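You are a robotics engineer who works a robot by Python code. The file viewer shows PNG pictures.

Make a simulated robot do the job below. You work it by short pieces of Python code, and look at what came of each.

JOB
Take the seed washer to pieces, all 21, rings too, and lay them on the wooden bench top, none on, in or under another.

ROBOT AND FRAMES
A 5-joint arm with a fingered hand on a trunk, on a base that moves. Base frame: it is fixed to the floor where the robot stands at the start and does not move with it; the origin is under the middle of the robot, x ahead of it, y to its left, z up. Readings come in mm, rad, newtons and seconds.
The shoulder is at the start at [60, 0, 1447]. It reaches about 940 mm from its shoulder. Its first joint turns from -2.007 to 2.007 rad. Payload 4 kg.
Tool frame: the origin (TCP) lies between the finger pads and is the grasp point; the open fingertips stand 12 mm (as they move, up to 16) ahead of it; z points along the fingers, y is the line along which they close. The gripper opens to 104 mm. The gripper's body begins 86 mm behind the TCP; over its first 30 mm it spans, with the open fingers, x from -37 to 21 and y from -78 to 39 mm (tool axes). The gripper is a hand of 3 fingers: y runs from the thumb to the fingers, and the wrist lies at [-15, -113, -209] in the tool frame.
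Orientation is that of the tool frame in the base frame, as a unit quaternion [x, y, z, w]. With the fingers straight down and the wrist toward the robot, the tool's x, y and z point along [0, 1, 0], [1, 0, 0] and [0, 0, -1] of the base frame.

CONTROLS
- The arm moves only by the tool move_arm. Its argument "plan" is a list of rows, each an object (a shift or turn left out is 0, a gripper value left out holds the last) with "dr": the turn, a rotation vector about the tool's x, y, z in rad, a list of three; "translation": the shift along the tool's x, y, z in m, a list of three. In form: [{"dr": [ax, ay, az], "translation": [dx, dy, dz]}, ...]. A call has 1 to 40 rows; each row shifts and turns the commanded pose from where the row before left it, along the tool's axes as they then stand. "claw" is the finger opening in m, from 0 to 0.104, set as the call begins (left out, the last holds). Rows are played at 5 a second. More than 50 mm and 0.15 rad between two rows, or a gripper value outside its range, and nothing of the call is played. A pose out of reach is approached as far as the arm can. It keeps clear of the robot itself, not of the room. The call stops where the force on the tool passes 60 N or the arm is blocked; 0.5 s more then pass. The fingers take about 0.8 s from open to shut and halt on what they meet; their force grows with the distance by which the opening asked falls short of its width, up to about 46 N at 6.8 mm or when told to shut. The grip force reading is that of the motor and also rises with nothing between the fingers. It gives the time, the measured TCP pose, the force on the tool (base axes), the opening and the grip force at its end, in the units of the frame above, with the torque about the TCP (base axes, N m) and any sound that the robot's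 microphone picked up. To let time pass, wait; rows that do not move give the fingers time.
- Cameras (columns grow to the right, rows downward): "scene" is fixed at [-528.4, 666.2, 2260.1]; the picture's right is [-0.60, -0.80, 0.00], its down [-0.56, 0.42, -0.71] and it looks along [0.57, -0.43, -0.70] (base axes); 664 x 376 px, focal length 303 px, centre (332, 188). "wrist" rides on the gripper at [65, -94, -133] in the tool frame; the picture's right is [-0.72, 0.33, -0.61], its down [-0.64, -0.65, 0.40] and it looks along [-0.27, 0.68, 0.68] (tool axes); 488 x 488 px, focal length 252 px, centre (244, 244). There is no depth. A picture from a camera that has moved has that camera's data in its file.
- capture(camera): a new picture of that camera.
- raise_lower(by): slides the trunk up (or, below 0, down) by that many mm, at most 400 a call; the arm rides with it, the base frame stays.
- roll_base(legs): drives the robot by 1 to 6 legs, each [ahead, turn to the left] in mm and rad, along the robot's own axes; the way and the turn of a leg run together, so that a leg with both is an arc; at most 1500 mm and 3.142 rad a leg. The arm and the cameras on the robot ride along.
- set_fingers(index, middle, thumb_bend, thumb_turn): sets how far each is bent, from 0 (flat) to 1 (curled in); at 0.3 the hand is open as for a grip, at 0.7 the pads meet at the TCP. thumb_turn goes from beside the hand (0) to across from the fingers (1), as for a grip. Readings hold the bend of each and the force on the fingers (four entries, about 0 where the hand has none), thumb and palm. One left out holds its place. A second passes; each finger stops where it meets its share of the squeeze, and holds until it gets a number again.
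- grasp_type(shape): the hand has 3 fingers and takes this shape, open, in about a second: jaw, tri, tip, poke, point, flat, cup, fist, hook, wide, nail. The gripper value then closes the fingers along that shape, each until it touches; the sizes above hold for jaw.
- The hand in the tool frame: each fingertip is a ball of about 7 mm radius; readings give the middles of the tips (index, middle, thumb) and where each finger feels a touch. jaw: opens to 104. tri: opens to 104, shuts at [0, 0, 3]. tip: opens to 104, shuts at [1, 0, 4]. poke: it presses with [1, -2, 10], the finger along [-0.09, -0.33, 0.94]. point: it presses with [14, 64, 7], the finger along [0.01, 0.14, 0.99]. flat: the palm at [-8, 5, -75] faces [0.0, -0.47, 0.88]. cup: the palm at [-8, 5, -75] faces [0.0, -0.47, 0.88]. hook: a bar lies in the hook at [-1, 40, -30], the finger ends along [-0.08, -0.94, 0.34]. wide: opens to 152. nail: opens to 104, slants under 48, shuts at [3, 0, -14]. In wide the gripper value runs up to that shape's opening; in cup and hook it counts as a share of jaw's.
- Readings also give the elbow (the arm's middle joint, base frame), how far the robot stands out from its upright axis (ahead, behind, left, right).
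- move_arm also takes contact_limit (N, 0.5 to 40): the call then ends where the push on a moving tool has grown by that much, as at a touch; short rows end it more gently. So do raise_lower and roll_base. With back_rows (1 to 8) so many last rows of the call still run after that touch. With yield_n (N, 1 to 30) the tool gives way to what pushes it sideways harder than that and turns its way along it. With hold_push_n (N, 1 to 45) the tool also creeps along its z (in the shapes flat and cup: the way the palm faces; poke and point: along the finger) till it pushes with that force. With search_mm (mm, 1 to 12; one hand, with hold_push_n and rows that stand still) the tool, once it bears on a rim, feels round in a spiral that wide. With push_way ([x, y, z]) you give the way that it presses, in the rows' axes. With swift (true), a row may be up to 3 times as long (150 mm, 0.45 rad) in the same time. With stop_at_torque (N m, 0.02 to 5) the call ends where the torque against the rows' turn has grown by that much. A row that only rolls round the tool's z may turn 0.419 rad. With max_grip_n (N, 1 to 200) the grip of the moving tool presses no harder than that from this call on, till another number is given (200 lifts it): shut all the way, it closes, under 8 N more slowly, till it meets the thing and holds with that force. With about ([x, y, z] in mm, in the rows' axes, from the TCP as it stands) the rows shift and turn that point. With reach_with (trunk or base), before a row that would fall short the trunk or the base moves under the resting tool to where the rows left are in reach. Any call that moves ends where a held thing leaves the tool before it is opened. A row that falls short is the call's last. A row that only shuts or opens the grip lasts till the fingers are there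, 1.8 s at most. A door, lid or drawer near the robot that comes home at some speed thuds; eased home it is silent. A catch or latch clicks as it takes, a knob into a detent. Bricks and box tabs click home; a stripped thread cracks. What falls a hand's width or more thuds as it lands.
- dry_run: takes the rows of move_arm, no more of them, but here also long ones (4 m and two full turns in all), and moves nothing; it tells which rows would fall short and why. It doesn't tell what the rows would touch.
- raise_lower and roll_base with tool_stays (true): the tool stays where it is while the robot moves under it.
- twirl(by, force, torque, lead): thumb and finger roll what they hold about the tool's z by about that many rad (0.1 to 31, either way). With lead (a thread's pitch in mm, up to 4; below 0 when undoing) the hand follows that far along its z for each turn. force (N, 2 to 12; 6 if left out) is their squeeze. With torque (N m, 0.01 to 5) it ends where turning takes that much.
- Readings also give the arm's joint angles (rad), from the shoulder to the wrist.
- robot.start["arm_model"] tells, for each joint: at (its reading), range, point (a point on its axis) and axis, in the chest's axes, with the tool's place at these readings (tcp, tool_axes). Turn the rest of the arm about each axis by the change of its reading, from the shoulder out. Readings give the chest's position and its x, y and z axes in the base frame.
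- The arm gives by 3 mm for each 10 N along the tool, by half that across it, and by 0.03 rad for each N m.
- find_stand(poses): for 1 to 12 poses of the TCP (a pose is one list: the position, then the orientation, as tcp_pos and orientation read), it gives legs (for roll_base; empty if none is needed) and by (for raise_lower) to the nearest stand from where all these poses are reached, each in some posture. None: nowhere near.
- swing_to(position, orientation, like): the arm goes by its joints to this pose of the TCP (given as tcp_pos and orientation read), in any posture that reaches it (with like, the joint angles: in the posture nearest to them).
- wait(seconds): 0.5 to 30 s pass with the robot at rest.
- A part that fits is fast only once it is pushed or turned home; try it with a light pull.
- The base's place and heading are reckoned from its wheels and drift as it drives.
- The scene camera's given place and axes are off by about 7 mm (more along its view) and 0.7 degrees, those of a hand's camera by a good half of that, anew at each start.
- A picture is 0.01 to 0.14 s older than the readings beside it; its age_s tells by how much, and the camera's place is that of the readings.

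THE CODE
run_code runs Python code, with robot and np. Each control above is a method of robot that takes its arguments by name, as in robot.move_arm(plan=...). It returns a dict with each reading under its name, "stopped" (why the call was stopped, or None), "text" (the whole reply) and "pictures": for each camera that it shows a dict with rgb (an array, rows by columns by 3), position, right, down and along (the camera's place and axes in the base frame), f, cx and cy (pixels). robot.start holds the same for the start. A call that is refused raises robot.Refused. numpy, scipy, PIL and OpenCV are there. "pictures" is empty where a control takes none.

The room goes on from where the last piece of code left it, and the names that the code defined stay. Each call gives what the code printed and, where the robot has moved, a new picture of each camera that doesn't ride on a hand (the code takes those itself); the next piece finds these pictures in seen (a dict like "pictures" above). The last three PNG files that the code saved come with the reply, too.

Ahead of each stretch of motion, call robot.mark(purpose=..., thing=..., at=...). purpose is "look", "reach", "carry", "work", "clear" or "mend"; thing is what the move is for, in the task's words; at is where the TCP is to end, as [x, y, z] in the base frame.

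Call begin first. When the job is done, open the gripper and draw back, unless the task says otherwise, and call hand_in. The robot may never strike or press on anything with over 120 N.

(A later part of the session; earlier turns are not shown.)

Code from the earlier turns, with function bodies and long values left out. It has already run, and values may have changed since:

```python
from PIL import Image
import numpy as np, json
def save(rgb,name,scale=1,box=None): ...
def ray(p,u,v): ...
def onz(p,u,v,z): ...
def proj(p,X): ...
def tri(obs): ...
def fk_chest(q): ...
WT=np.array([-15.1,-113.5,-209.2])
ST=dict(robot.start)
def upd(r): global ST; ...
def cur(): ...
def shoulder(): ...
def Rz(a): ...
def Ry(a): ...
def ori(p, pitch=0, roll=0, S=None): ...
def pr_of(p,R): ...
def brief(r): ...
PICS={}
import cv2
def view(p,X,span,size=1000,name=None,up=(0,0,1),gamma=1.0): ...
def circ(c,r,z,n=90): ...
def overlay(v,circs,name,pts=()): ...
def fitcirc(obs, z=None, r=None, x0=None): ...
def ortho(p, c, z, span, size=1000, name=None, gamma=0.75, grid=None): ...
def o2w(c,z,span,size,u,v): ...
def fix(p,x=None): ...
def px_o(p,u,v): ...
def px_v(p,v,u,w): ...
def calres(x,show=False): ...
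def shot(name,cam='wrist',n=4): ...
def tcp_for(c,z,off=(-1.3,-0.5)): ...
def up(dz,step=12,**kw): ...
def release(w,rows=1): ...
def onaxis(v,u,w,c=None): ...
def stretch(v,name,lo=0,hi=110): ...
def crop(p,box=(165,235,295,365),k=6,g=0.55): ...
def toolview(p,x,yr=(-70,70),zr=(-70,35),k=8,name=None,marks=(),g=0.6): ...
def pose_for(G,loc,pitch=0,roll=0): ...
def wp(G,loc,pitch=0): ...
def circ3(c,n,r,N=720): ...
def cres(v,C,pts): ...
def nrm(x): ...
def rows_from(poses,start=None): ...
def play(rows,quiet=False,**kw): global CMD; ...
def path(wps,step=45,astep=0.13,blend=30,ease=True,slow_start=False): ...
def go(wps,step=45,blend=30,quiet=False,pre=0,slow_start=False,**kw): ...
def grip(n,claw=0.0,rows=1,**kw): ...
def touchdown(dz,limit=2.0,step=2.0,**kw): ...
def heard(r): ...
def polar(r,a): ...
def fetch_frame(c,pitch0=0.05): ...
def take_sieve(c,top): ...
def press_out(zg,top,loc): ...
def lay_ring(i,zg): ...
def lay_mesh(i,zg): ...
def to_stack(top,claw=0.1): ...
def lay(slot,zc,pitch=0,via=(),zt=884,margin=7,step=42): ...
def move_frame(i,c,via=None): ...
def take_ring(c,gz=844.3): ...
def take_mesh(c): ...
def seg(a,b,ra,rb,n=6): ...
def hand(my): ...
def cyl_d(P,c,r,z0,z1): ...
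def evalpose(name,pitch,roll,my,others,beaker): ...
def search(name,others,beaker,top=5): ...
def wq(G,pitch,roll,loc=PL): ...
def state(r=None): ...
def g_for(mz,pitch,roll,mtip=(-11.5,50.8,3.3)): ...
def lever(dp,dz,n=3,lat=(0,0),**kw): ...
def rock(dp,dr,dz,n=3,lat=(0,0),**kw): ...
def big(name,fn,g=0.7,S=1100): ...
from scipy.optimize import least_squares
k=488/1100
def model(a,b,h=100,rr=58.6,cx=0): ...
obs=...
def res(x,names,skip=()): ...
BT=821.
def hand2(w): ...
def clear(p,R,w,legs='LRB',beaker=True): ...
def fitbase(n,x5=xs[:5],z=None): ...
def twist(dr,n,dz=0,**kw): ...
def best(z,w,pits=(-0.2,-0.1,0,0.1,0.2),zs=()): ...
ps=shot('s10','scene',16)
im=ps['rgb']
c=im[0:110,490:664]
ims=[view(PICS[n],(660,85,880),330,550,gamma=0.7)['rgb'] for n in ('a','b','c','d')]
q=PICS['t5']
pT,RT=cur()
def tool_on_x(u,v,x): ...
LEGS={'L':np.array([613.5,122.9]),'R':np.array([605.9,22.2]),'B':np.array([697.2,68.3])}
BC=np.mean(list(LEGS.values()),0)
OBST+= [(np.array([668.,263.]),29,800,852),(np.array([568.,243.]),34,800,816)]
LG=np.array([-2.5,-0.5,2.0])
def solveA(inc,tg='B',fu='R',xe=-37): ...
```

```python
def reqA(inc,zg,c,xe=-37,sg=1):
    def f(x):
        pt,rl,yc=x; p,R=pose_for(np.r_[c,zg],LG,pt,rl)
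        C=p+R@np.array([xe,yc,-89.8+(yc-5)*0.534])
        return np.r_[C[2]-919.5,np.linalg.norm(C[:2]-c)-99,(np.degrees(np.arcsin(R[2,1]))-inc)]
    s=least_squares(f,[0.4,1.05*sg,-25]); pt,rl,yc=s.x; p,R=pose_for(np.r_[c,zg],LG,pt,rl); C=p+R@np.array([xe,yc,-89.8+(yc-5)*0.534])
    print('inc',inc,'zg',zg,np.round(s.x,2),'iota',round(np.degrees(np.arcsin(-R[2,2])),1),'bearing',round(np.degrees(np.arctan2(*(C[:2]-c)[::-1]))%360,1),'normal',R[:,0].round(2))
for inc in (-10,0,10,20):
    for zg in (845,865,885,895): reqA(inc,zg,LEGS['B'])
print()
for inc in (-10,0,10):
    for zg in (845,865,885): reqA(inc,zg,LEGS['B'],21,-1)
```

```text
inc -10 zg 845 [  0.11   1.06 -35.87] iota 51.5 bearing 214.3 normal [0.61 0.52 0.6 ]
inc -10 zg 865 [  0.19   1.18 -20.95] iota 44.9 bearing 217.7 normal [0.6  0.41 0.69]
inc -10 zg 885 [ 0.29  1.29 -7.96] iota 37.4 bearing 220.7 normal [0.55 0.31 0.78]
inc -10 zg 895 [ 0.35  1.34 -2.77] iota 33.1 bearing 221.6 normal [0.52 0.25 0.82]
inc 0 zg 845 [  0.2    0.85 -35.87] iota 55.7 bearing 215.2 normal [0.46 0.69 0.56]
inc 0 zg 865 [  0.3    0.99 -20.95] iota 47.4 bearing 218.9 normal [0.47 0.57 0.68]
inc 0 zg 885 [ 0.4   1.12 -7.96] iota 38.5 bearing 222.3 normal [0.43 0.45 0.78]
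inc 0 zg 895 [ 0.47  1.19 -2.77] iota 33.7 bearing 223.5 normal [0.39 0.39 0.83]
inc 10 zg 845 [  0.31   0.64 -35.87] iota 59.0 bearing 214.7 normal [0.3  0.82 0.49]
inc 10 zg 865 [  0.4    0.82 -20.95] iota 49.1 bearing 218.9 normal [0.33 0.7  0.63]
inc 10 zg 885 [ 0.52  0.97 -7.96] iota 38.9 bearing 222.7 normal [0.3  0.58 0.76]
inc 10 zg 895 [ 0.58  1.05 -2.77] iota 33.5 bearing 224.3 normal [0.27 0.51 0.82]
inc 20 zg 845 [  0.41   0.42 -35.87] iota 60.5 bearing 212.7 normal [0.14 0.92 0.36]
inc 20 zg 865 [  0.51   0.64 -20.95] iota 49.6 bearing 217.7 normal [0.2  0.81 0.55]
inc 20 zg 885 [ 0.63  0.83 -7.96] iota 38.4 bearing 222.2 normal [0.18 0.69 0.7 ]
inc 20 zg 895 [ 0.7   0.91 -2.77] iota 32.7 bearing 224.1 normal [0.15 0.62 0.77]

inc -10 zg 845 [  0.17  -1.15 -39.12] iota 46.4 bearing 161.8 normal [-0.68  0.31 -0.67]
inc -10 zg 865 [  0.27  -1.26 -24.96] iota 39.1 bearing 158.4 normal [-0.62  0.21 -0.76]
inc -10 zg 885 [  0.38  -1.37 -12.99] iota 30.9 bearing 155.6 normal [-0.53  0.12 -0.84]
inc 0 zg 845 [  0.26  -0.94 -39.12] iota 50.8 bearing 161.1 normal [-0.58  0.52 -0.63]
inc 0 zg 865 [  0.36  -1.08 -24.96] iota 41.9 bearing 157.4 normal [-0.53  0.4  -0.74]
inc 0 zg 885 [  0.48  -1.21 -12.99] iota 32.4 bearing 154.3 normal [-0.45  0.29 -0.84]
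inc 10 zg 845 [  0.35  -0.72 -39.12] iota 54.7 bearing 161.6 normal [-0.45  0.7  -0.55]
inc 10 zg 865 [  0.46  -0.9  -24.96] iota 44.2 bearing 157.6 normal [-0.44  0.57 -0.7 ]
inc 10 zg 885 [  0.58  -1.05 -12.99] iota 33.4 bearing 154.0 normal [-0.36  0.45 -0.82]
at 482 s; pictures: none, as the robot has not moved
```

```python
def hand3(w):
    S=[];tag=[]
    def add(L,t): S.extend(L); tag.extend([t]*len(L))
    y=w/2+5.5; f=(y-17)/42
    t1=(0,-31-27*f,-20-2*f); t2=(0,-40-12*f,-48-2*f)
    add(seg((0,-y,3),t1,7.5,10),'t1'); add(seg(t1,t2,10,14),'t2'); add(seg(t2,(0,-38,-85),15,22),'t3')
    for x,t,xk,zk in ((6,'i',10,-72),(-11,'m',-15,-78)):
        dip=(x*1.07,32+30*f,-5-9*f); pip=(x*1.17,44+19*f,-28-11*f)
        add(seg((x,y,4),dip,7,8.5),t+'1'); add(seg(dip,pip,8.5,9.5,8),t+'2'); add(seg(pip,(xk,38,zk),9.5,12,8),t+'3')
    for x in (-23,-8,7): add(seg((x,26,-80),(x,-55,-122),14,15,10),'palm')
    add(seg((-15,-62,-142),(-15,-113,-209),34,42,6),'wrist'); add(seg((-15,-113,-209),(-15,-150,-258),45,45,3),'wrist')
    add([np.array([65,-94,-133,24.])],'cam'); add(seg((10,-70,-140),(65,-94,-133),12,12),'cam')
    return np.array(S),np.array(tag)
def lidpose(tg,pt,rl,cl,ztop=850,others=(),w=22):
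    S,tag=hand3(w); p,R=pose_for(np.r_[LEGS[tg],860],LG,pt,rl); P=p+S[:,:3]@R.T; rad=S[:,3]
    dr=np.linalg.norm(P[:,:2]-cl,axis=1); e=np.where(dr>14,dr-14,np.where(dr<9.5,9.5-dr,0))
    ok=e<rad
    if not ok.any(): return None
    gap=np.where(ok,P[:,2]-np.sqrt(np.maximum(rad**2-e**2,0))-ztop,1e9); i=gap.argmin(); zg=860-gap[i]; P[:,2]-=gap[i]
    sl=np.degrees(np.arcsin(e[i]/rad[i]))
    o={n:min((cyl_d(P,LEGS[n],11,BT,904.5)-rad).min(),(cyl_d(P,LEGS[n],4,BT,921)-rad).min()) for n in others}
    nb=~np.isin(tag,['t1','i1','m1'])
    o['own']=min((cyl_d(P[nb],LEGS[tg],11,BT,904.5)-rad[nb]).min(),(cyl_d(P[nb],LEGS[tg],4,BT,921)-rad[nb]).min())
    o['disc']=(cyl_d(P,cl,41,BT,ztop-17)-rad).min(); o['ob']=min((cyl_d(P,*q)-rad).min() for q in OBST); o['low']=(P[:,2]-rad)[np.isin(tag,['wrist','cam'])].min()
    return dict(pt=round(pt,2),rl=round(rl,2),zg=round(zg),on=str(tag[i]),at=S[i,:3].round().tolist(),slope=round(sl),iota=round(np.degrees(np.arcsin(-R[2,2]))),inc=round(np.degrees(np.arcsin(R[2,1]))),**{k:round(v) for k,v in o.items()})
for pt in (0.3,0.4,0.5,0.6,0.7):
    for rl in (1.1,1.25,1.4,1.55,1.7):
        e=lidpose('L',pt,rl,BC,others='RB')
        if e and abs(e['inc'])<=16: print(e)
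```

```text
{'pt': 0.3, 'rl': 1.1, 'zg': 857, 'on': 'm2', 'at': [-12.0, 35.0, -11.0], 'slope': 31, 'iota': 44, 'inc': -3, 'R': 0, 'B': 38, 'own': 11, 'disc': 9, 'ob': 62, 'low': 917}
{'pt': 0.3, 'rl': 1.25, 'zg': 862, 'on': 'm2', 'at': [-12.0, 35.0, -11.0], 'slope': 33, 'iota': 38, 'inc': -9, 'R': -3, 'B': 40, 'own': 11, 'disc': 11, 'ob': 67, 'low': 917}
{'pt': 0.3, 'rl': 1.4, 'zg': 866, 'on': 'm2', 'at': [-12.0, 37.0, -15.0], 'slope': 28, 'iota': 33, 'inc': -14, 'R': -2, 'B': 43, 'own': 10, 'disc': 13, 'ob': 71, 'low': 916}
{'pt': 0.4, 'rl': 1.1, 'zg': 856, 'on': 'm2', 'at': [-12.0, 35.0, -11.0], 'slope': 31, 'iota': 40, 'inc': 1, 'R': -1, 'B': 40, 'own': 13, 'disc': 8, 'ob': 56, 'low': 903}
{'pt': 0.4, 'rl': 1.25, 'zg': 861, 'on': 'm2', 'at': [-12.0, 35.0, -11.0], 'slope': 32, 'iota': 34, 'inc': -5, 'R': -2, 'B': 42, 'own': 12, 'disc': 11, 'ob': 61, 'low': 903}
{'pt': 0.4, 'rl': 1.4, 'zg': 865, 'on': 'm2', 'at': [-12.0, 37.0, -15.0], 'slope': 25, 'iota': 29, 'inc': -11, 'R': -1, 'B': 44, 'own': 12, 'disc': 13, 'ob': 65, 'low': 902}
{'pt': 0.5, 'rl': 1.1, 'zg': 855, 'on': 'm2', 'at': [-12.0, 35.0, -11.0], 'slope': 31, 'iota': 35, 'inc': 5, 'R': 0, 'B': 43, 'own': 12, 'disc': 8, 'ob': 48, 'low': 889}
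{'pt': 0.5, 'rl': 1.25, 'zg': 860, 'on': 'm2', 'at': [-12.0, 35.0, -11.0], 'slope': 31, 'iota': 30, 'inc': -1, 'R': -1, 'B': 44, 'own': 13, 'disc': 11, 'ob': 53, 'low': 888}
{'pt': 0.5, 'rl': 1.4, 'zg': 865, 'on': 'm2', 'at': [-12.0, 37.0, -15.0], 'slope': 22, 'iota': 25, 'inc': -7, 'R': 0, 'B': 46, 'own': 13, 'disc': 14, 'ob': 54, 'low': 888}
{'pt': 0.5, 'rl': 1.55, 'zg': 869, 'on': 'm2', 'at': [-12.0, 39.0, -18.0], 'slope': 27, 'iota': 20, 'inc': -13, 'R': 1, 'B': 48, 'own': 12, 'disc': 14, 'ob': 54, 'low': 887}
{'pt': 0.6, 'rl': 1.1, 'zg': 853, 'on': 'm2', 'at': [-12.0, 35.0, -11.0], 'slope': 32, 'iota': 31, 'inc': 9, 'R': 1, 'B': 45, 'own': 11, 'disc': 8, 'ob': 40, 'low': 873}
{'pt': 0.6, 'rl': 1.25, 'zg': 859, 'on': 'm2', 'at': [-12.0, 35.0, -11.0], 'slope': 30, 'iota': 26, 'inc': 3, 'R': 0, 'B': 46, 'own': 12, 'disc': 11, 'ob': 39, 'low': 873}
{'pt': 0.6, 'rl': 1.4, 'zg': 864, 'on': 'm2', 'at': [-12.0, 37.0, -15.0], 'slope': 19, 'iota': 21, 'inc': -4, 'R': 1, 'B': 47, 'own': 13, 'disc': 14, 'ob': 39, 'low': 873}
{'pt': 0.6, 'rl': 1.55, 'zg': 869, 'on': 'm2', 'at': [-12.0, 39.0, -18.0], 'slope': 22, 'iota': 15, 'inc': -10, 'R': 1, 'B': 48, 'own': 12, 'disc': 15, 'ob': 39, 'low': 873}
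{'pt': 0.7, 'rl': 1.1, 'zg': 852, 'on': 'm2', 'at': [-12.0, 35.0, -11.0], 'slope': 33, 'iota': 26, 'inc': 13, 'R': 2, 'B': 48, 'own': 10, 'disc': 7, 'ob': 24, 'low': 858}
{'pt': 0.7, 'rl': 1.25, 'zg': 858, 'on': 'm2', 'at': [-12.0, 35.0, -11.0], 'slope': 30, 'iota': 21, 'inc': 6, 'R': 1, 'B': 48, 'own': 11, 'disc': 11, 'ob': 24, 'low': 858}
{'pt': 0.7, 'rl': 1.4, 'zg': 863, 'on': 'm2', 'at': [-12.0, 37.0, -15.0], 'slope': 18, 'iota': 16, 'inc': 0, 'R': 2, 'B': 48, 'own': 13, 'disc': 15, 'ob': 24, 'low': 857}
{'pt': 0.7, 'rl': 1.55, 'zg': 869, 'on': 'm2', 'at': [-13.0, 40.0, -21.0], 'slope': 11, 'iota': 11, 'inc': -7, 'R': 2, 'B': 49, 'own': 13, 'disc': 16, 'ob': 24, 'low': 858}
{'pt': 0.7, 'rl': 1.7, 'zg': 876, 'on': 'm2', 'at': [-13.0, 44.0, -28.0], 'slope': 28, 'iota': 6, 'inc': -14, 'R': 2, 'B': 50, 'own': 11, 'disc': 16, 'ob': 25, 'low': 859}
at 482 s; pictures: none, as the robot has not moved
```

```python
robot.mark(purpose='reach',thing='left leg, at its foot',at=[612,115,842])
CMD=cur(); p,R=CMD; print('leg in tool',R.T@(np.r_[LEGS['L'],893]-p))
LQ=np.array([9.4,-0.5,3.5])
r=play(rows_from([pose_for(np.r_[LEGS['L']+[4,0.5],894],LQ,0,0),pose_for(np.r_[LEGS['L'],894],LQ,0,0)]),claw=0.044,max_grip_n=200,quiet=True); state(r); print(r['bend'],r['fingertips'])
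r=upd(robot.set_fingers(index=0.55,middle=0.36,thumb_bend=0.55,thumb_turn=0.93)); state(r); print(r['bend'],r['fingertips'])
p,R=cur(); print('leg in tool',R.T@(np.r_[LEGS['L'],893]-p))
p=shot('B0'); big('B0','a.png')
```

```text
leg in tool [ 9.59  -9.362  4.202]
G [615.91  111.848 893.6  ] pr [-0.0, 0.0] F [-0.4, 0.1, 0.1] ff [0.0, 0.0, 0.1, 0.0, 0.1, 0.0] tips [[644.5, 119.0, 893.2], [613.3, 104.8, 943.9], [585.4, 108.8, 894.0]] []
[0.53, 0.93, 0.53, 1.0] [[-0.3, 28.9, 3.9], [-8.8, -4.3, -46.8], [0.0, -31.1, 3.1]]
G [616.205 111.843 893.704] pr [-0.002, -0.0] F [-0.07, -0.02, 0.11] ff [0.1, 0.0, 0.0, 0.0, 0.0, 0.0] tips [[641.5, 124.7, 893.0], [649.5, 109.7, 903.3], [585.9, 118.2, 894.7]] []
[0.54, 0.56, 0.55, 0.95] [[5.9, 26.6, 4.2], [-10.2, 31.9, -6.1], [9.3, -29.2, 2.5]]
leg in tool [ 9.061 -1.23   4.19 ]
at 484 s; pictures: scene, a.png
```

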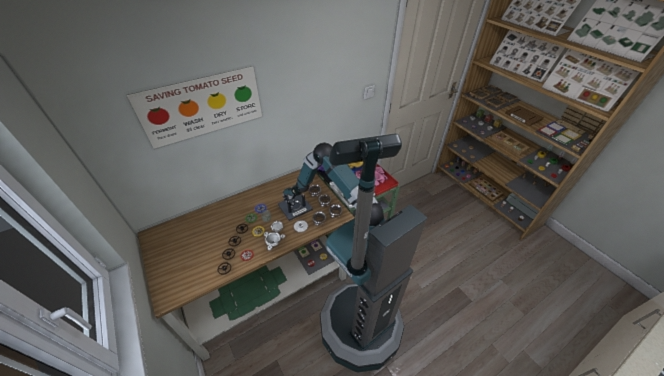

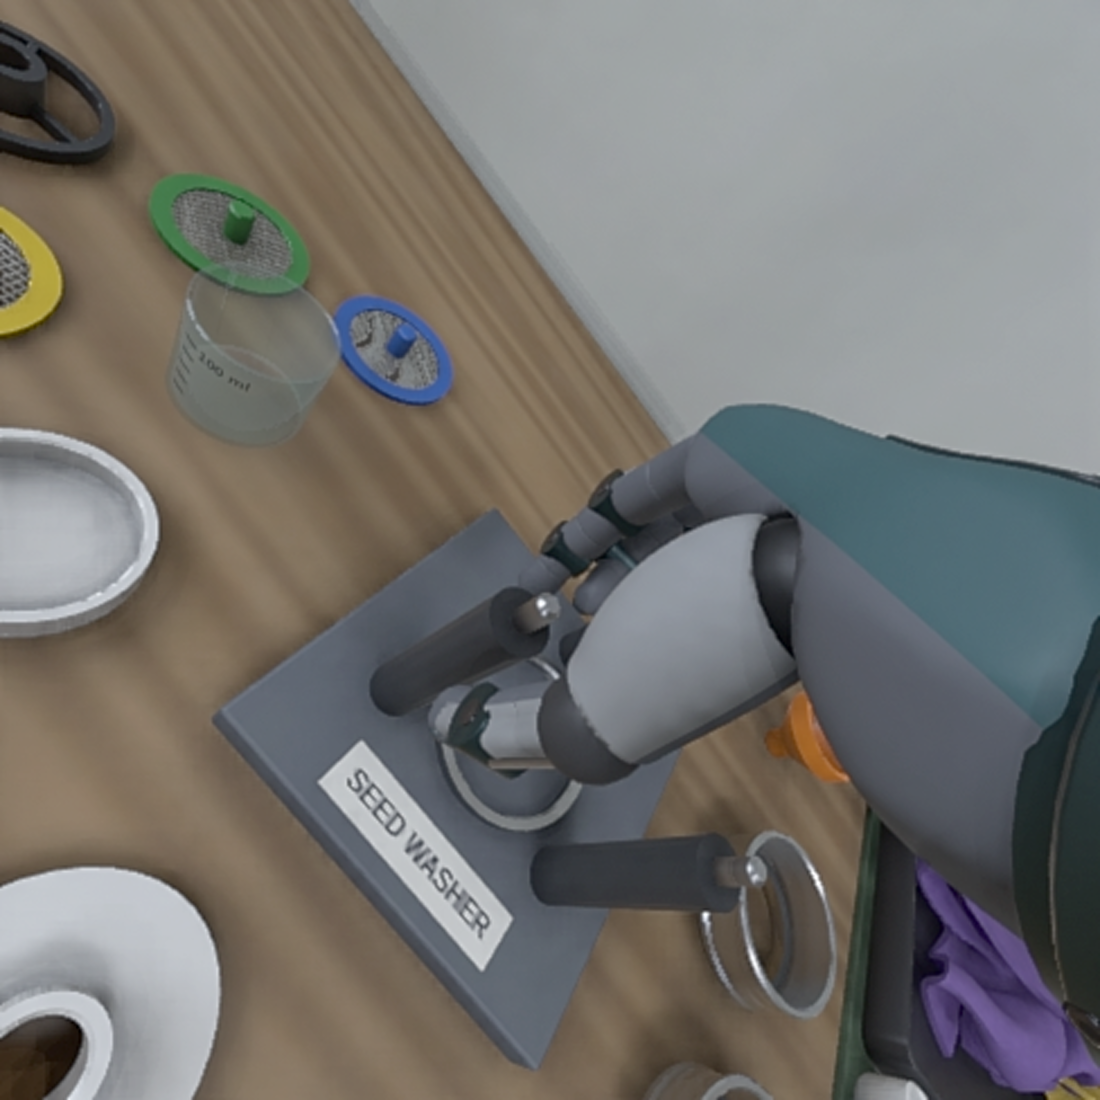

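```python
r=upd(robot.set_fingers(index=0.55,middle=0.35,thumb_bend=0.55,thumb_turn=0.965)); state(r); print(r['bend'],r['fingertips'])
def tips(): return np.array(ST['fingertips'])
def handB(T):
    S=[];tag=[]
    def add(L,t): S.extend(L); tag.extend([t]*len(L))
    f=(-T[2][1]-17)/42; x=T[2][0]
    t1=(x*.8,-31-27*f,-20-2*f); t2=(x*.5,-40-12*f,-48-2*f)
    add(seg(T[2],t1,7.5,10),'t1'); add(seg(t1,t2,10,14),'t2'); add(seg(t2,(0,-38,-85),15,22),'t3')
    for j,t,xk,zk in ((0,'i',10,-72),(1,'m',-15,-78)):
        x,y,z=T[j]; f=(y-17)/42
        dip=(x*1.07,32+30*f,-5-9*f); pip=(x*1.17,44+19*f,-28-11*f)
        add(seg((x,y,z),dip,7,8.5),t+'1'); add(seg(dip,pip,8.5,9.5,8),t+'2'); add(seg(pip,(xk,38,zk),9.5,12,8),t+'3')
    for x in (-23,-8,7): add(seg((x,26,-80),(x,-55,-122),14,15,10),'palm')
    add(seg((-15,-62,-142),(-15,-113,-209),34,42,6),'wrist'); add([np.array([65,-94,-133,24.])],'cam')
    return np.array(S),np.array(tag)
def evalB(tg,pt,rl,T,others,loc,sink=0):
    S,tag=handB(T); p,R=pose_for(np.r_[LEGS[tg],850],loc,pt,rl); m=p+R@np.array(T[1]); dz=BT+7-m[2]-sink; p=p+[0,0,dz]; m[2]+=dz
    P=p+S[:,:3]@R.T; rad=S[:,3]; o={}
    for n in others: o[n]=min((cyl_d(P,LEGS[n],11,BT,904.5)-rad).min(),(cyl_d(P,LEGS[n],4,BT,921)-rad).min())
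    nb=~np.isin(tag,['t1','i1'])
    o['own']=min((cyl_d(P[nb],LEGS[tg],11,BT,904.5)-rad[nb]).min(),(cyl_d(P[nb],LEGS[tg],4,BT,921)-rad[nb]).min())
    o['fl']=(P[:,2]-rad-BT)[~np.isin(tag,['m1'])].min(); o['dC']=np.linalg.norm(m[:2]-BC)
    return dict(pt=round(pt,2),rl=round(rl,2),zg=round(850+dz,1),m=m[:2].round().tolist(),tau=round(np.degrees(np.arcsin(R[2,0]))),inc=round(np.degrees(np.arcsin(R[2,1]))),**{k:round(v) for k,v in o.items()})
T=tips().copy(); T[0,1]=15; T[2,1]=-16; LQ=np.array([6,-0.5,3.5])
for rl in (0.45,0.55,0.65,0.75):
    for pt in (0.15,0.05,-0.05,-0.15): print(evalB('L',pt,rl,T,'RB',LQ))
```

```text
G [616.205 111.843 893.704] pr [-0.002, -0.0] F [0.05, 0.11, -0.08] ff [0.0, 0.0, 0.0, 0.0, 0.0, 0.0] tips [[641.5, 124.7, 893.0], [670.3, 112.9, 893.3], [588.1, 114.2, 893.6]] []
[0.54, 0.35, 0.54, 0.98] [[5.9, 26.6, 4.2], [-10.7, 52.9, 3.8], [4.9, -27.8, 3.6]]
{'pt': 0.15, 'rl': 0.45, 'zg': np.float64(828.5), 'm': [663.0, 97.0], 'tau': 18, 'inc': 5, 'R': 20, 'B': 16, 'own': 6, 'fl': -2, 'dC': 35}
{'pt': 0.05, 'rl': 0.45, 'zg': np.float64(833.0), 'm': [663.0, 97.0], 'tau': 16, 'inc': 0, 'R': 23, 'B': 12, 'own': 8, 'fl': 4, 'dC': 35}
{'pt': -0.05, 'rl': 0.45, 'zg': np.float64(837.4), 'm': [662.0, 97.0], 'tau': 14, 'inc': -5, 'R': 27, 'B': 10, 'own': 8, 'fl': 7, 'dC': 34}
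{'pt': -0.15, 'rl': 0.45, 'zg': np.float64(841.7), 'm': [661.0, 96.0], 'tau': 12, 'inc': -11, 'R': 32, 'B': 8, 'own': 4, 'fl': 10, 'dC': 34}
{'pt': 0.15, 'rl': 0.55, 'zg': np.float64(831.0), 'm': [661.0, 93.0], 'tau': 22, 'inc': 4, 'R': 15, 'B': 17, 'own': 11, 'fl': 1, 'dC': 31}
{'pt': 0.05, 'rl': 0.55, 'zg': np.float64(835.2), 'm': [660.0, 93.0], 'tau': 20, 'inc': -1, 'R': 17, 'B': 13, 'own': 10, 'fl': 6, 'dC': 31}
{'pt': -0.05, 'rl': 0.55, 'zg': np.float64(839.4), 'm': [659.0, 93.0], 'tau': 17, 'inc': -7, 'R': 21, 'B': 11, 'own': 8, 'fl': 9, 'dC': 30}
{'pt': -0.15, 'rl': 0.55, 'zg': np.float64(843.4), 'm': [658.0, 93.0], 'tau': 14, 'inc': -12, 'R': 26, 'B': 9, 'own': 5, 'fl': 12, 'dC': 29}
{'pt': 0.15, 'rl': 0.65, 'zg': np.float64(833.7), 'm': [659.0, 90.0], 'tau': 26, 'inc': 2, 'R': 10, 'B': 19, 'own': 11, 'fl': 4, 'dC': 27}
{'pt': 0.05, 'rl': 0.65, 'zg': np.float64(837.7), 'm': [658.0, 90.0], 'tau': 23, 'inc': -3, 'R': 12, 'B': 16, 'own': 10, 'fl': 8, 'dC': 27}
{'pt': -0.05, 'rl': 0.65, 'zg': np.float64(841.5), 'm': [657.0, 90.0], 'tau': 20, 'inc': -8, 'R': 15, 'B': 14, 'own': 7, 'fl': 11, 'dC': 26}
{'pt': -0.15, 'rl': 0.65, 'zg': np.float64(845.2), 'm': [655.0, 90.0], 'tau': 17, 'inc': -13, 'R': 20, 'B': 12, 'own': 5, 'fl': 13, 'dC': 25}
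{'pt': 0.15, 'rl': 0.75, 'zg': np.float64(836.6), 'm': [656.0, 88.0], 'tau': 29, 'inc': 0, 'R': 5, 'B': 22, 'own': 12, 'fl': 8, 'dC': 24}
{'pt': 0.05, 'rl': 0.75, 'zg': np.float64(840.2), 'm': [655.0, 87.0], 'tau': 26, 'inc': -5, 'R': 7, 'B': 21, 'own': 10, 'fl': 10, 'dC': 23}
{'pt': -0.05, 'rl': 0.75, 'zg': np.float64(843.7), 'm': [654.0, 87.0], 'tau': 22, 'inc': -10, 'R': 10, 'B': 18, 'own': 7, 'fl': 12, 'dC': 22}
{'pt': -0.15, 'rl': 0.75, 'zg': np.float64(847.1), 'm': [652.0, 87.0], 'tau': 19, 'inc': -15, 'R': 14, 'B': 17, 'own': 4, 'fl': 12, 'dC': 20}
at 485 s; pictures: scene
```

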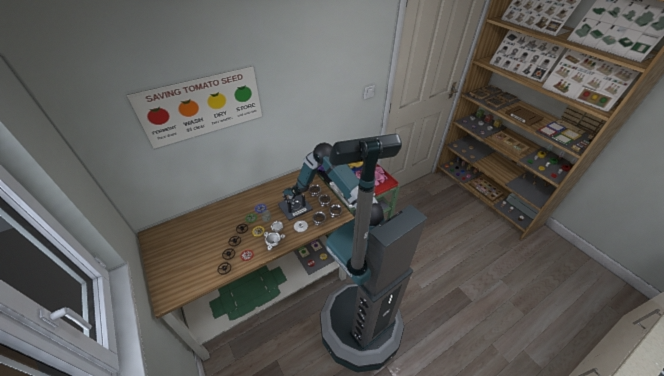

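```python
LQ=np.array([5.5,-0.6,3.8]); cL=LEGS['L']
CMD=cur()
r=go([wq(np.r_[cL,875],0.04,0.45,LQ),wq(np.r_[cL,856],0.06,0.68,LQ),wq(np.r_[cL,845],0.06,0.68,LQ)],step=22,blend=10,quiet=True); state(r)
p,R=cur(); print('pinch',p+R@LQ)
r=touchdown(12,limit=4,step=2); state(r)
p,R=cur(); print('pinch',p+R@LQ)
p=shot('B1'); big('B1','a.png')
```

```text
G [609.893 116.344 842.496] pr [0.064, 0.68] F [-0.1, -0.9, -0.6] ff [0.0, 0.0, 0.0, 0.1, 0.1, 0.1] tips [[638.0, 113.5, 843.8], [656.5, 89.7, 836.1], [587.1, 132.5, 846.7]] []
pinch [612.619 123.051 845.415]
{'time_s': 488.8, 'stopped': "stopped in row 6: the force on the tool changed by as much as was asked; the commanded pose now lies on the row's line, as far along as the tool got", 'tcp_pos': [612.0, 116.4, 840.4], 'contact_force': [-1.1, 3.5, 6.8], 'ft_torque': [-0.11, -0.23, 0.09], 'gripper_width': 39.6, 'grip_force': 3.5, 'finger forces': [0.0, 6.2, 0.0, 0.0, 0.0, 0.0]}
   err [ 0.623 -0.201  6.068] tips [[5.9, 26.6, 4.2], [-11.6, 52.8, 4.9], [4.9, -27.8, 3.6]] touch [None, [-16.9, 53.8, 13.2], None] 
G [611.131 116.033 836.289] pr [0.073, 0.676] F [-1.1, 3.5, 6.8] ff [0.0, 6.2, 0.0, 0.0, 0.0, 0.0] tips [[639.3, 113.3, 837.9], [657.5, 89.2, 829.0], [588.3, 132.2, 840.3]] []
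pinch [613.814 122.753 839.218]
at 489 s; pictures: scene, a.png
```

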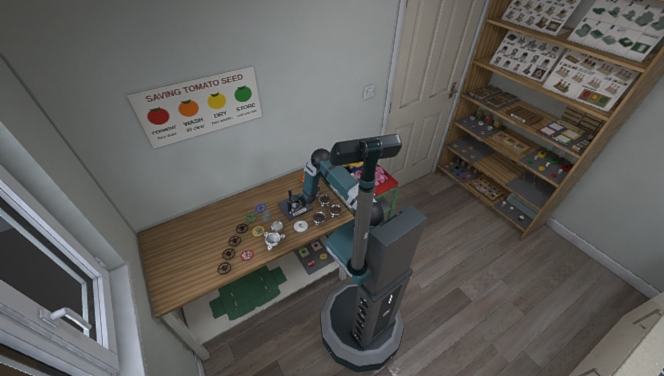

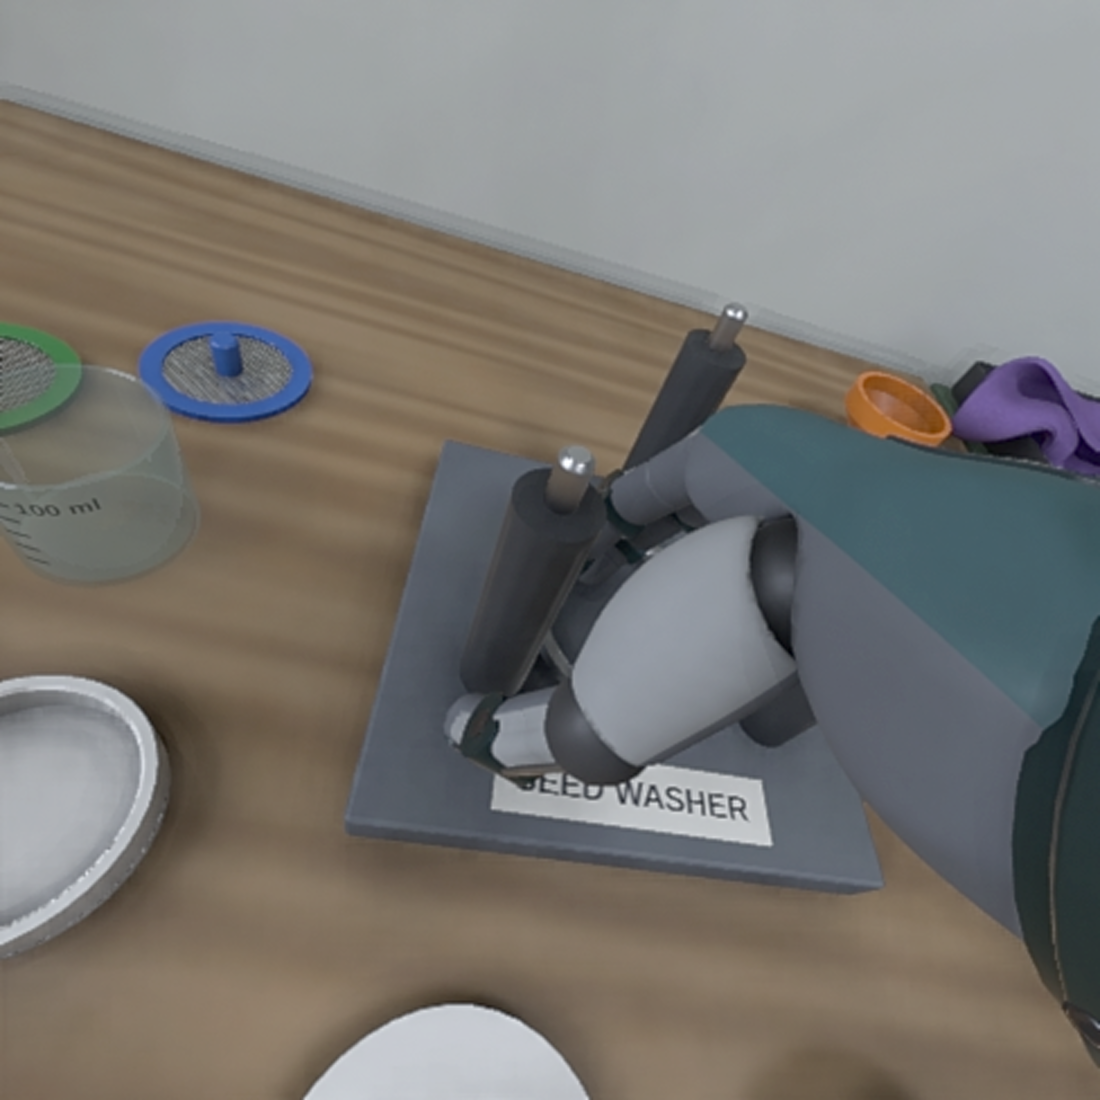

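```python
print('pin',onz(PICS['B1'],575*k,460*k,919.5),'top',onz(PICS['B1'],558*k,505*k,903))
robot.mark(purpose='work',thing='left leg, pulled out of the base',at=[612,116,850])
def info(r=None):
    r=r or ST; p,R=cur(); T=[p+R@np.array(t) for t in r['fingertips']]
    print('pinch',(p+R@LQ).round(1),'pr',np.round(pr_of(p,R),3),'F',r.get('mean force',r['contact_force']),'T',r['ft_torque'],'ff',r['finger forces'],heard(r),r['stopped'] or '')
    print('    tips',[np.round(t,1).tolist() for t in T],r['fingertips'],r['bend'])
def shift(d,n=3,**kw):
    p,R=CMD; poses=[(p+np.array(d,float)*i/n,R) for i in range(1,n+1)]
    r=play(rows_from(poses),quiet=True,**kw)
    if not r['stopped']: globals()['CMD']=poses[-1]
    info(r); return r
r=shift((0,0,-6))
```

```text
pin [610.789 124.735 919.5  ] top [613.608 123.591 903.   ]
pinch [617.2 119.5 839.8] pr [0.094 0.663] F [2.8, 5.4, 19.1] T [-0.36, -0.88, 0.26] ff [0.0, 18.6, 0.1, 0.0, 0.1, 0.0] [] 
    tips [[642.1, 108.6, 839.8], [658.2, 90.4, 828.7], [591.7, 128.8, 840.3]] [[4.8, 26.5, 2.9], [-9.6, 48.4, 8.0], [4.9, -27.8, 3.6]] [0.56, 0.37, 0.52, 0.98]
at 490 s; pictures: scene
```

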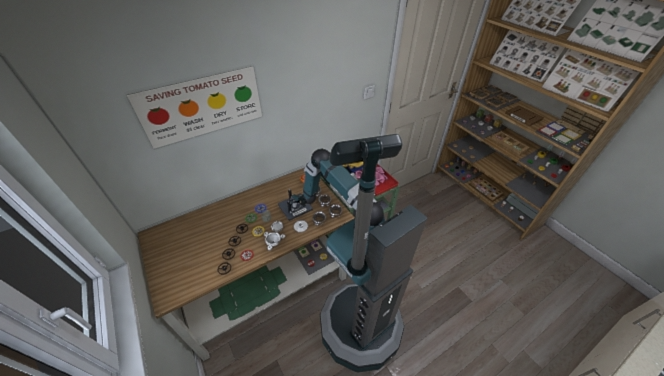

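```python
r=shift((-3.0,3.8,0),2)
r=upd(robot.set_fingers(index=0.8,thumb_bend=0.8)); info(r)
r=upd(robot.wait(seconds=0.5)); info(r); print(r['touch'],r['grip_force'])
```

```text
pinch [611.5 120.3 835.7] pr [0.08  0.677] F [-2.6, -6.1, 11.0] T [-0.28, -0.5, -0.53] ff [6.5, 18.6, 0.1, 0.0, 0.1, 0.1] [] 
    tips [[634.3, 112.3, 835.6], [660.6, 89.5, 829.9], [586.1, 129.7, 836.6]] [[6.8, 23.5, 3.5], [-5.5, 56.5, 2.8], [4.9, -27.8, 3.6]] [0.57, 0.32, 0.52, 0.98]
pinch [612.9 113.3 838.9] pr [0.09  0.662] F [-4.72, -6.67, 12.75] T [-0.5, -0.6, -0.27] ff [0.1, 17.2, 0.1, 0.0, 0.0, 0.0] [] 
    tips [[624.8, 110.8, 842.4], [649.6, 85.0, 829.8], [618.0, 106.7, 842.9]] [[8.9, 11.3, 1.2], [-9.5, 44.1, 5.9], [3.3, 6.5, -1.8]] [0.69, 0.4, 0.8, 1.0]
pinch [611.4 118.9 836. ] pr [0.073 0.681] F [-1.14, -10.18, 12.7] T [-0.03, -0.18, -0.17] ff [0.0, 3.1, 0.0, 0.0, 0.0, 0.0] [] 
    tips [[625.4, 114.2, 838.0], [661.3, 77.3, 829.2], [620.5, 107.0, 841.5]] [[7.4, 14.1, 1.7], [-14.4, 61.5, -0.9], [1.1, 12.1, -4.9]] [0.67, 0.29, 0.77, 1.0]
[None, [-19.6, 63.1, 5.9], None] 1.5
at 493 s; pictures: scene
```

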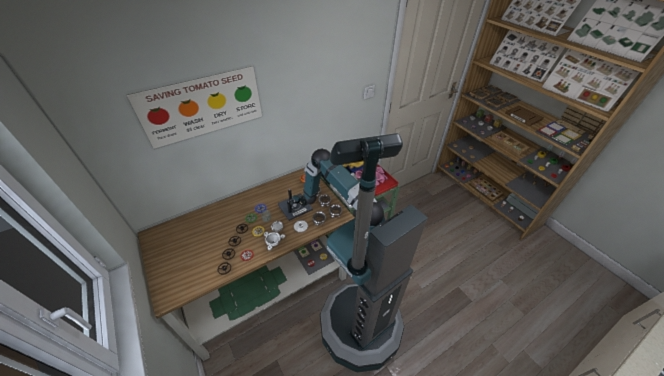

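```python
p=shot('B2'); big('B2','a.png')
```

```text
at 493 s; pictures: a.png
```

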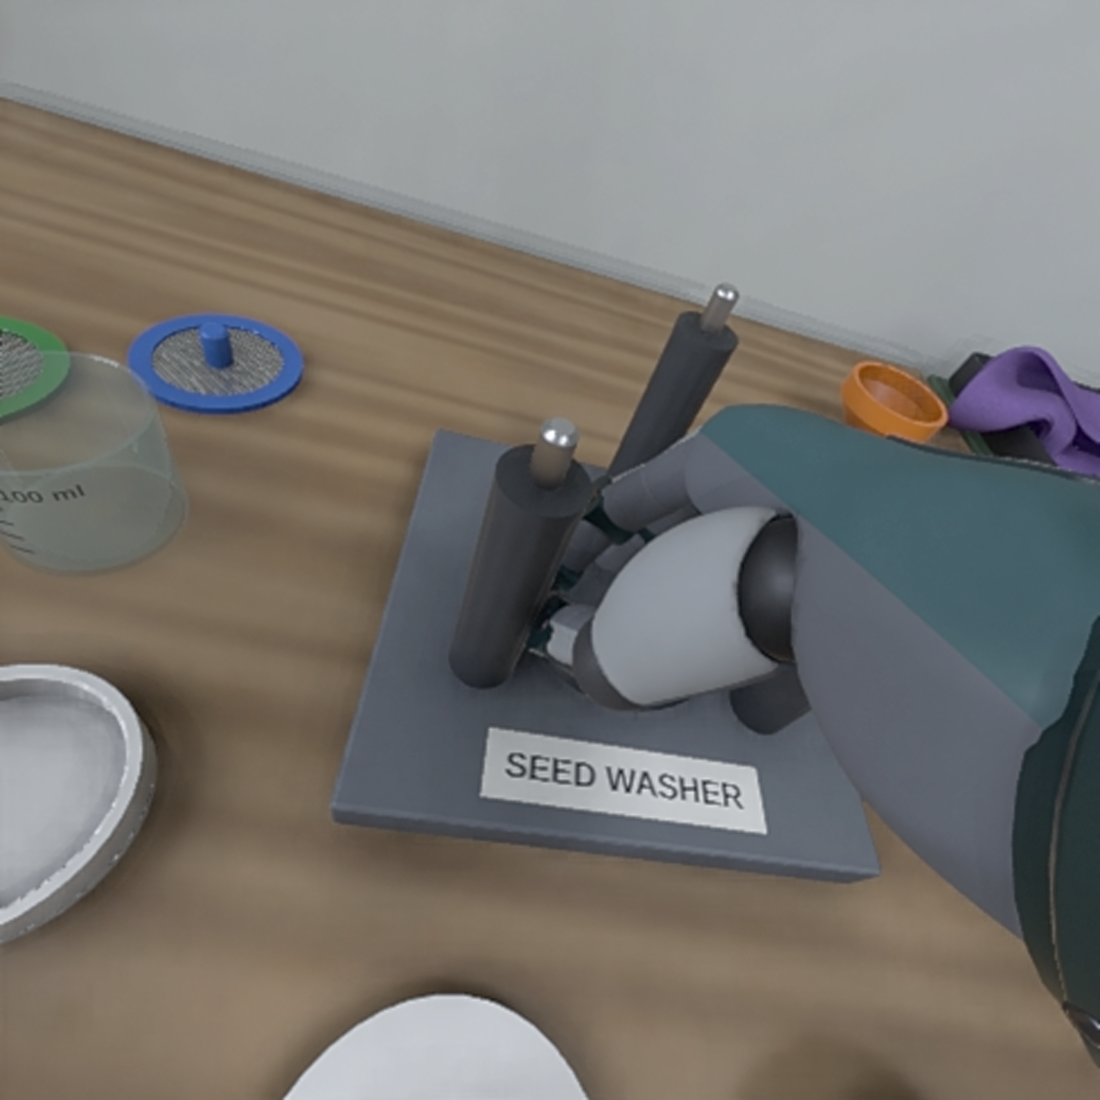

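```python
obs['B1']=dict(FL=(346,820),FR=(882,884),BL=(447,441),pL=(575,459),pB=(735,311))
obs['B2']=dict(FL=(333,810),FR=(878,874),BL=(439,430),pL=(560,431),pB=(727,291))
obs['B0']=dict(FL=(216,716),FR=(536,1066),BL=(496,509),pL=(547,606),pR=(756,872))
def jointfit(names):
    def f(x):
        a,b,h,rr,cx,zt=x[:6]; M=model(a,b,h,rr,cx); out=[]
        for i,n in enumerate(names):
            t=np.r_[x[6+3*i:8+3*i],zt]; R=Rz(x[8+3*i])
            for kx,uv in obs[n].items(): out+=list(proj(PICS[n],t+R@np.array(M[kx]))/k-np.array(uv))
        return out
    s=least_squares(f,np.r_[77,82,97,58,2,821,np.tile([640,70,-.1],len(names))]); print(s.x[:6],np.abs(s.fun).max(),np.std(s.fun))
    M=model(*s.x[:5])
    for i,n in enumerate(names):
        t=np.r_[s.x[6+3*i:8+3*i],s.x[5]]; R=Rz(s.x[8+3*i]); print(n,s.x[6+3*i:9+3*i],[(t+R@np.array(M[q]))[:2].round(1).tolist() for q in ('pL','pR','pB')])
    return s.x
xj=jointfit(['R0','tw0','tw1','pin0','bk0','t5','B0','B1','B2'])
for n,uv in (('B1',(490,668)),('B2',(482,660))): print(n,onz(PICS[n],uv[0]*k,uv[1]*k,821))
vB=view(PICS['B2'],(615,118,840),80,900,'b.png',gamma=0.55)
```

```text
[ 77.653  81.829  98.079  56.868  -0.411 822.147] 4.457820436562429 1.3108655184392124
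R0 [658.655  84.576  -0.259] [[643.4, 139.6], [618.2, 44.4], [713.2, 70.1]]
tw0 [653.101  70.732  -0.101] [[629.4, 122.6], [619.4, 24.6], [709.3, 65.0]]
tw1 [653.346  70.669  -0.1  ] [[629.6, 122.6], [619.7, 24.6], [709.5, 65.0]]
pin0 [644.843  62.608  -0.144] [[623.4, 115.5], [609.2, 18.0], [700.7, 54.5]]
bk0 [644.008  63.101  -0.154] [[623.1, 116.2], [607.9, 18.9], [699.8, 54.4]]
t5 [636.915  72.673  -0.074] [[611.8, 123.9], [604.5, 25.7], [693.2, 68.5]]
B0 [636.064  73.736  -0.068] [[610.6, 124.8], [603.9, 26.6], [692.4, 69.9]]
B1 [635.413  73.445  -0.076] [[610.4, 124.8], [602.9, 26.5], [691.7, 69.1]]
B2 [634.89   75.273  -0.079] [[610.0, 126.6], [602.3, 28.5], [691.2, 70.8]]
B1 [613.048 124.379 821.   ]
B2 [611.335 125.827 821.   ]
at 493 s; pictures: b.png
```

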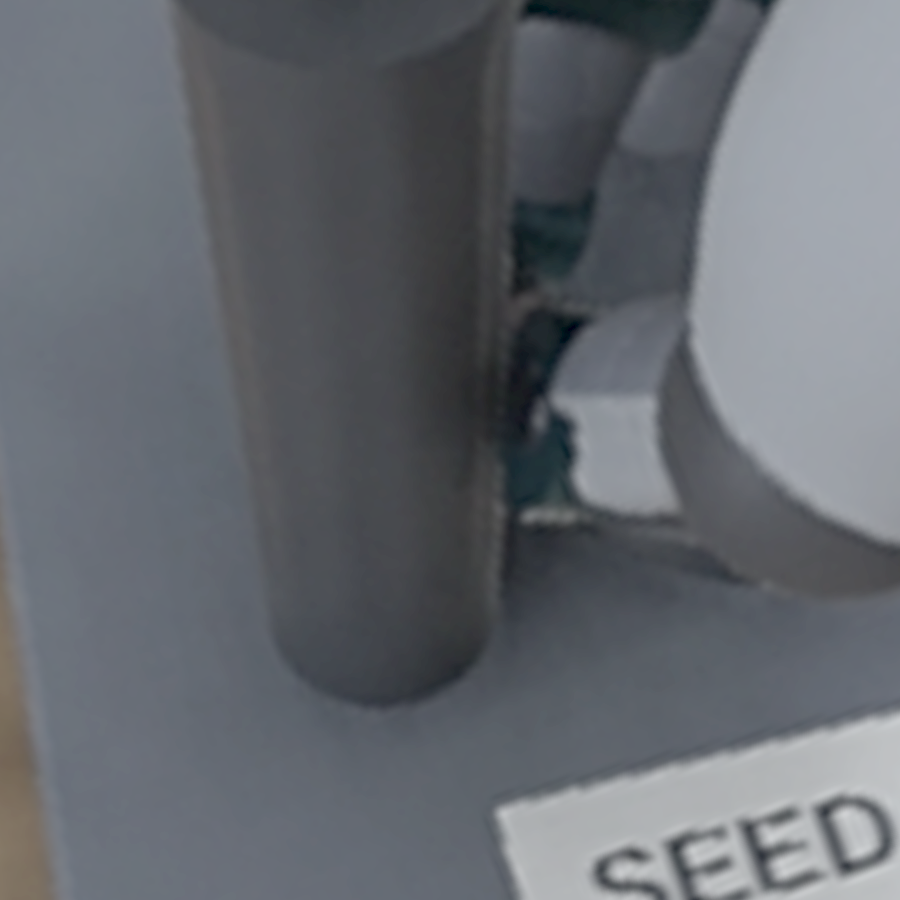

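```python
robot.mark(purpose='mend',thing='left leg, pinch centred anew',at=[609,120,842])
r=upd(robot.set_fingers(index=0.55,thumb_bend=0.55,thumb_turn=0.96)); info(r)
cL=np.array([611.0,125.4])
print(CMD[0]+CMD[1]@LQ)
t=pose_for(np.r_[cL,841.5],LQ,0.06,0.68)
r=play(rows_from([(CMD[0]+[0,0,4],CMD[1]),(CMD[0]*0.3+t[0]*0.7+[0,0,2],t[1]),t]),quiet=True); info(r)
p=shot('B3'); big('B3','a.png')
```

```text
pinch [613.  115.3 837.1] pr [0.089 0.668] F [-2.46, -7.14, 13.65] T [-0.6, -0.71, -0.32] ff [0.0, 14.6, 0.1, 0.0, 0.0, 0.0] [] 
    tips [[637.3, 105.8, 836.5], [664.1, 73.3, 828.6], [585.6, 126.9, 839.2]] [[5.7, 25.6, 3.8], [-15.5, 62.7, 1.7], [6.5, -30.3, 2.9]] [0.56, 0.28, 0.49, 0.97]
[610.814 126.553 833.218]
pinch [610.4 122.6 840.6] pr [0.059 0.684] F [-1.7, -1.2, 4.8] T [-0.16, -0.18, -0.11] ff [0.0, 4.3, 0.1, 0.1, 0.1, 0.1] [] 
    tips [[634.8, 113.0, 839.2], [661.3, 80.9, 827.3], [585.3, 132.6, 842.8]] [[5.7, 25.6, 3.8], [-16.4, 62.8, 4.5], [5.7, -27.7, 3.2]] [0.56, 0.27, 0.52, 0.97]
at 495 s; pictures: scene, a.png
```

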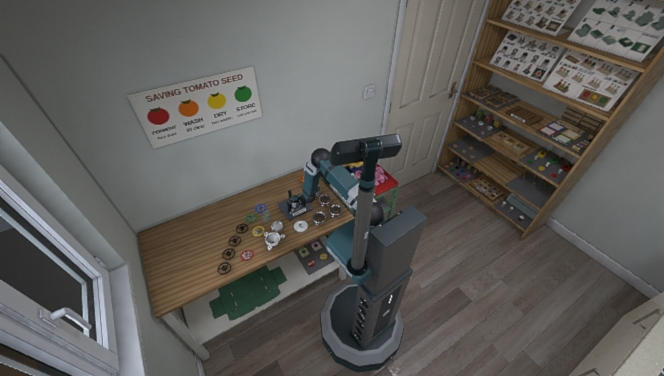

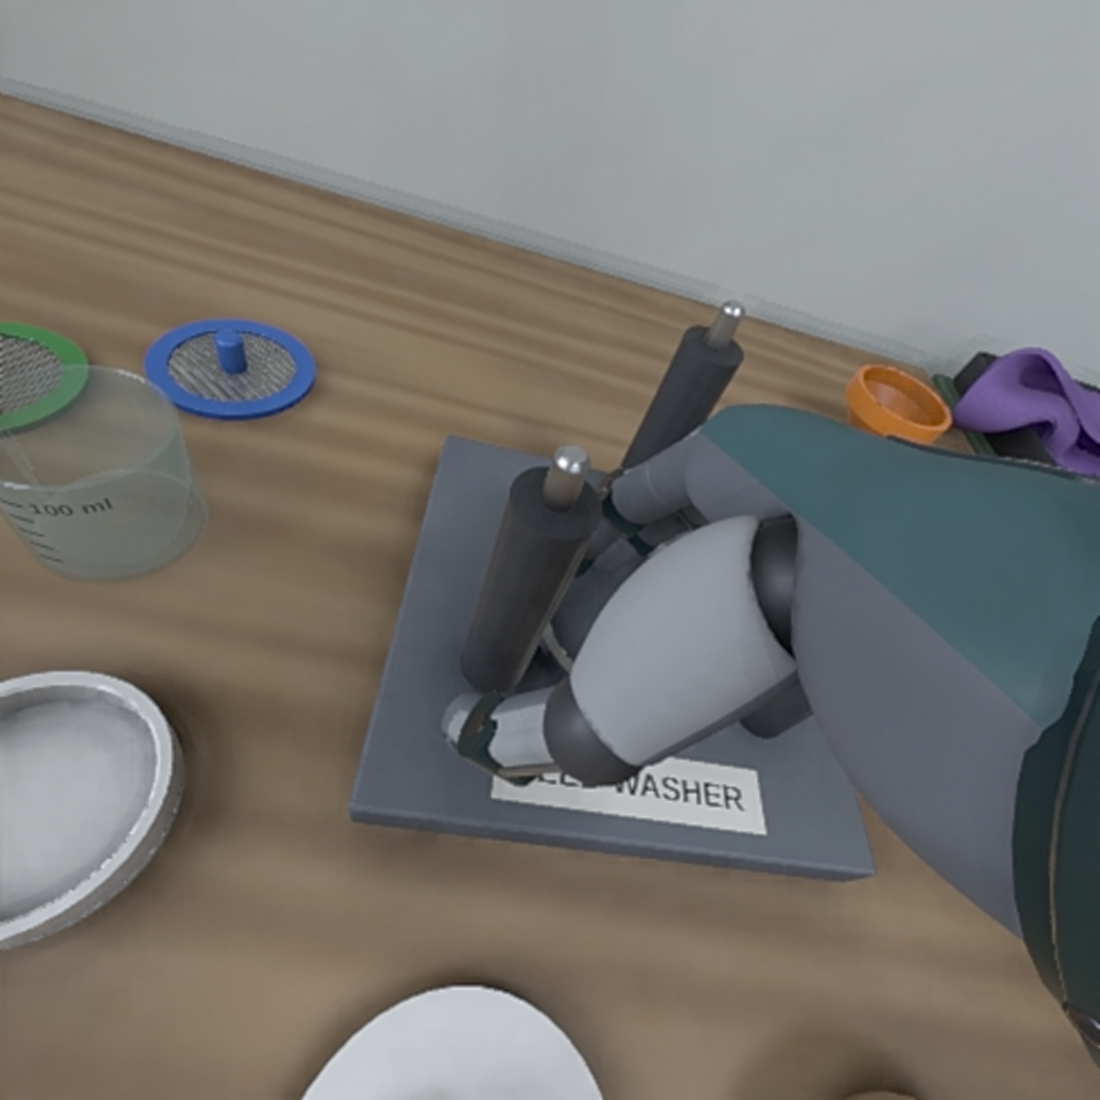

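```python
obs['B3']=dict(FL=(352,808),FR=(873,875),BL=(449,436),pL=(571,459),pB=(732,308))
xb=fitbase('B3',xj[:5]); print(onz(PICS['B3'],491*k,666*k,821.5))
r=shift((0,1.0,3.5),2)
```

```text
[635.139  74.989 821.042  -0.083] [-1.4  0.2 -1.1 -1.  -1.1 -0.1  1.2  0.2  1.6  0.5]
FL [564.549 162.984 821.042]
FR [550.96   -0.109 821.042]
BL [719.318 150.088 821.042]
BR [705.729 -13.005 821.042]
pL [610.483 126.462 919.121]
pR [602.304  28.307 919.121]
pB [691.401  70.301 919.121]
[610.475 126.138 821.5  ]
pinch [610.6 126.2 845.2] pr [0.053 0.692] F [-1.1, -0.4, 1.7] T [-0.12, -0.08, -0.05] ff [0.1, 1.8, 0.0, 0.0, 0.0, 0.0] [] 
    tips [[635.0, 116.6, 843.6], [661.0, 86.1, 829.8], [585.6, 136.2, 847.6]] [[5.7, 25.6, 3.8], [-15.9, 62.0, 6.6], [5.7, -27.7, 3.2]] [0.56, 0.27, 0.52, 0.97]
at 496 s; pictures: scene
```

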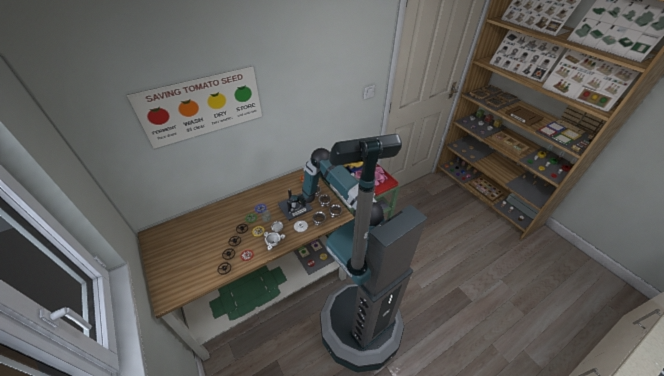

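```python
robot.mark(purpose='work',thing='left leg, pulled out of the base',at=[609,120,848])
r=upd(robot.set_fingers(index=0.75,thumb_bend=0.75)); info(r)
r=upd(robot.wait(seconds=0.5)); info(r); print(r['touch'],r['grip_force'])
```

```text
pinch [611.1 126.  845.4] pr [0.058 0.688] F [-0.14, -0.08, 3.05] T [-0.11, -0.13, 0.05] ff [22.8, 2.0, 0.1, 0.0, 23.5, 0.0] [] 
    tips [[627.6, 120.6, 844.6], [661.0, 87.6, 827.7], [599.8, 129.2, 846.0]] [[6.6, 16.7, 4.1], [-15.9, 60.9, 9.6], [4.4, -12.3, 3.5]] [0.62, 0.27, 0.69, 0.99]
pinch [611.1 126.1 845.4] pr [0.058 0.689] F [-0.76, -1.23, 3.96] T [-0.08, -0.16, 0.05] ff [22.8, 2.4, 0.0, 0.1, 23.0, 0.0] [] 
    tips [[627.6, 120.7, 844.6], [661.0, 87.7, 827.7], [599.8, 129.3, 846.0]] [[6.6, 16.7, 4.1], [-15.9, 60.9, 9.6], [4.4, -12.3, 3.5]] [0.62, 0.27, 0.69, 0.99]
[[5.7, 12.9, 4.7], [-20.0, 65.7, 14.7], [6.1, -8.3, 3.6]] 24.1
at 498 s; pictures: scene
```

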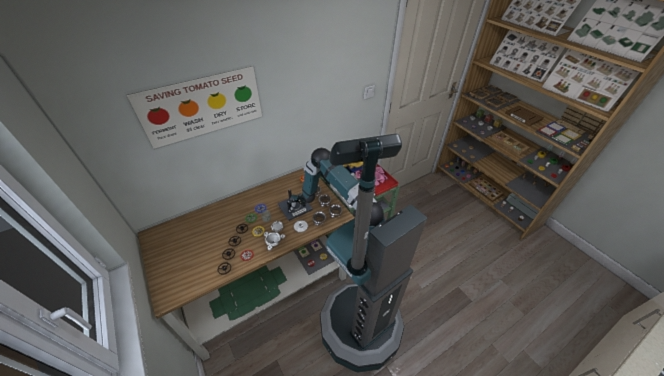

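```python
def levB(dp,dz,n=3,lat=(0,0),dr=0,**kw):
    p,R=CMD; pt,rl=pr_of(p,R); G=p+R@LQ
    poses=[pose_for(G+np.r_[np.array(lat)*i/n,dz*i/n],LQ,pt-dp*i/n,rl+dr*i/n) for i in range(1,n+1)]
    r=play(rows_from(poses),quiet=True,**kw)
    if not r['stopped']: globals()['CMD']=poses[-1]
    info(r); return r
r=levB(0.06,0)
if r['finger forces'][0]>15 and not heard(r): r=levB(0.06,0)
```

```text
pinch [611.  119.8 844.9] pr [0.011 0.67 ] F [-4.2, -0.3, 4.5] T [-0.57, -0.87, 0.11] ff [22.0, 17.4, 0.0, 0.1, 22.6, 0.0] [] 
    tips [[627.6, 119.9, 845.3], [662.8, 86.0, 827.7], [599.1, 127.9, 846.3]] [[11.9, 14.7, 4.5], [-10.3, 61.4, 9.7], [8.4, -14.7, 5.0]] [0.63, 0.28, 0.7, 0.97]
pinch [610.5 118.2 844.6] pr [-0.035  0.657] F [-6.8, 9.8, 9.0] T [-0.76, -1.18, 0.04] ff [17.9, 23.4, 0.1, 0.0, 23.6, 0.0] [] 
    tips [[627.5, 118.5, 845.1], [660.6, 84.6, 826.7], [598.3, 126.4, 846.4]] [[12.5, 14.9, 3.7], [-10.2, 60.2, 8.6], [8.4, -15.1, 5.0]] [0.63, 0.27, 0.71, 0.98]
at 500 s; pictures: scene
```

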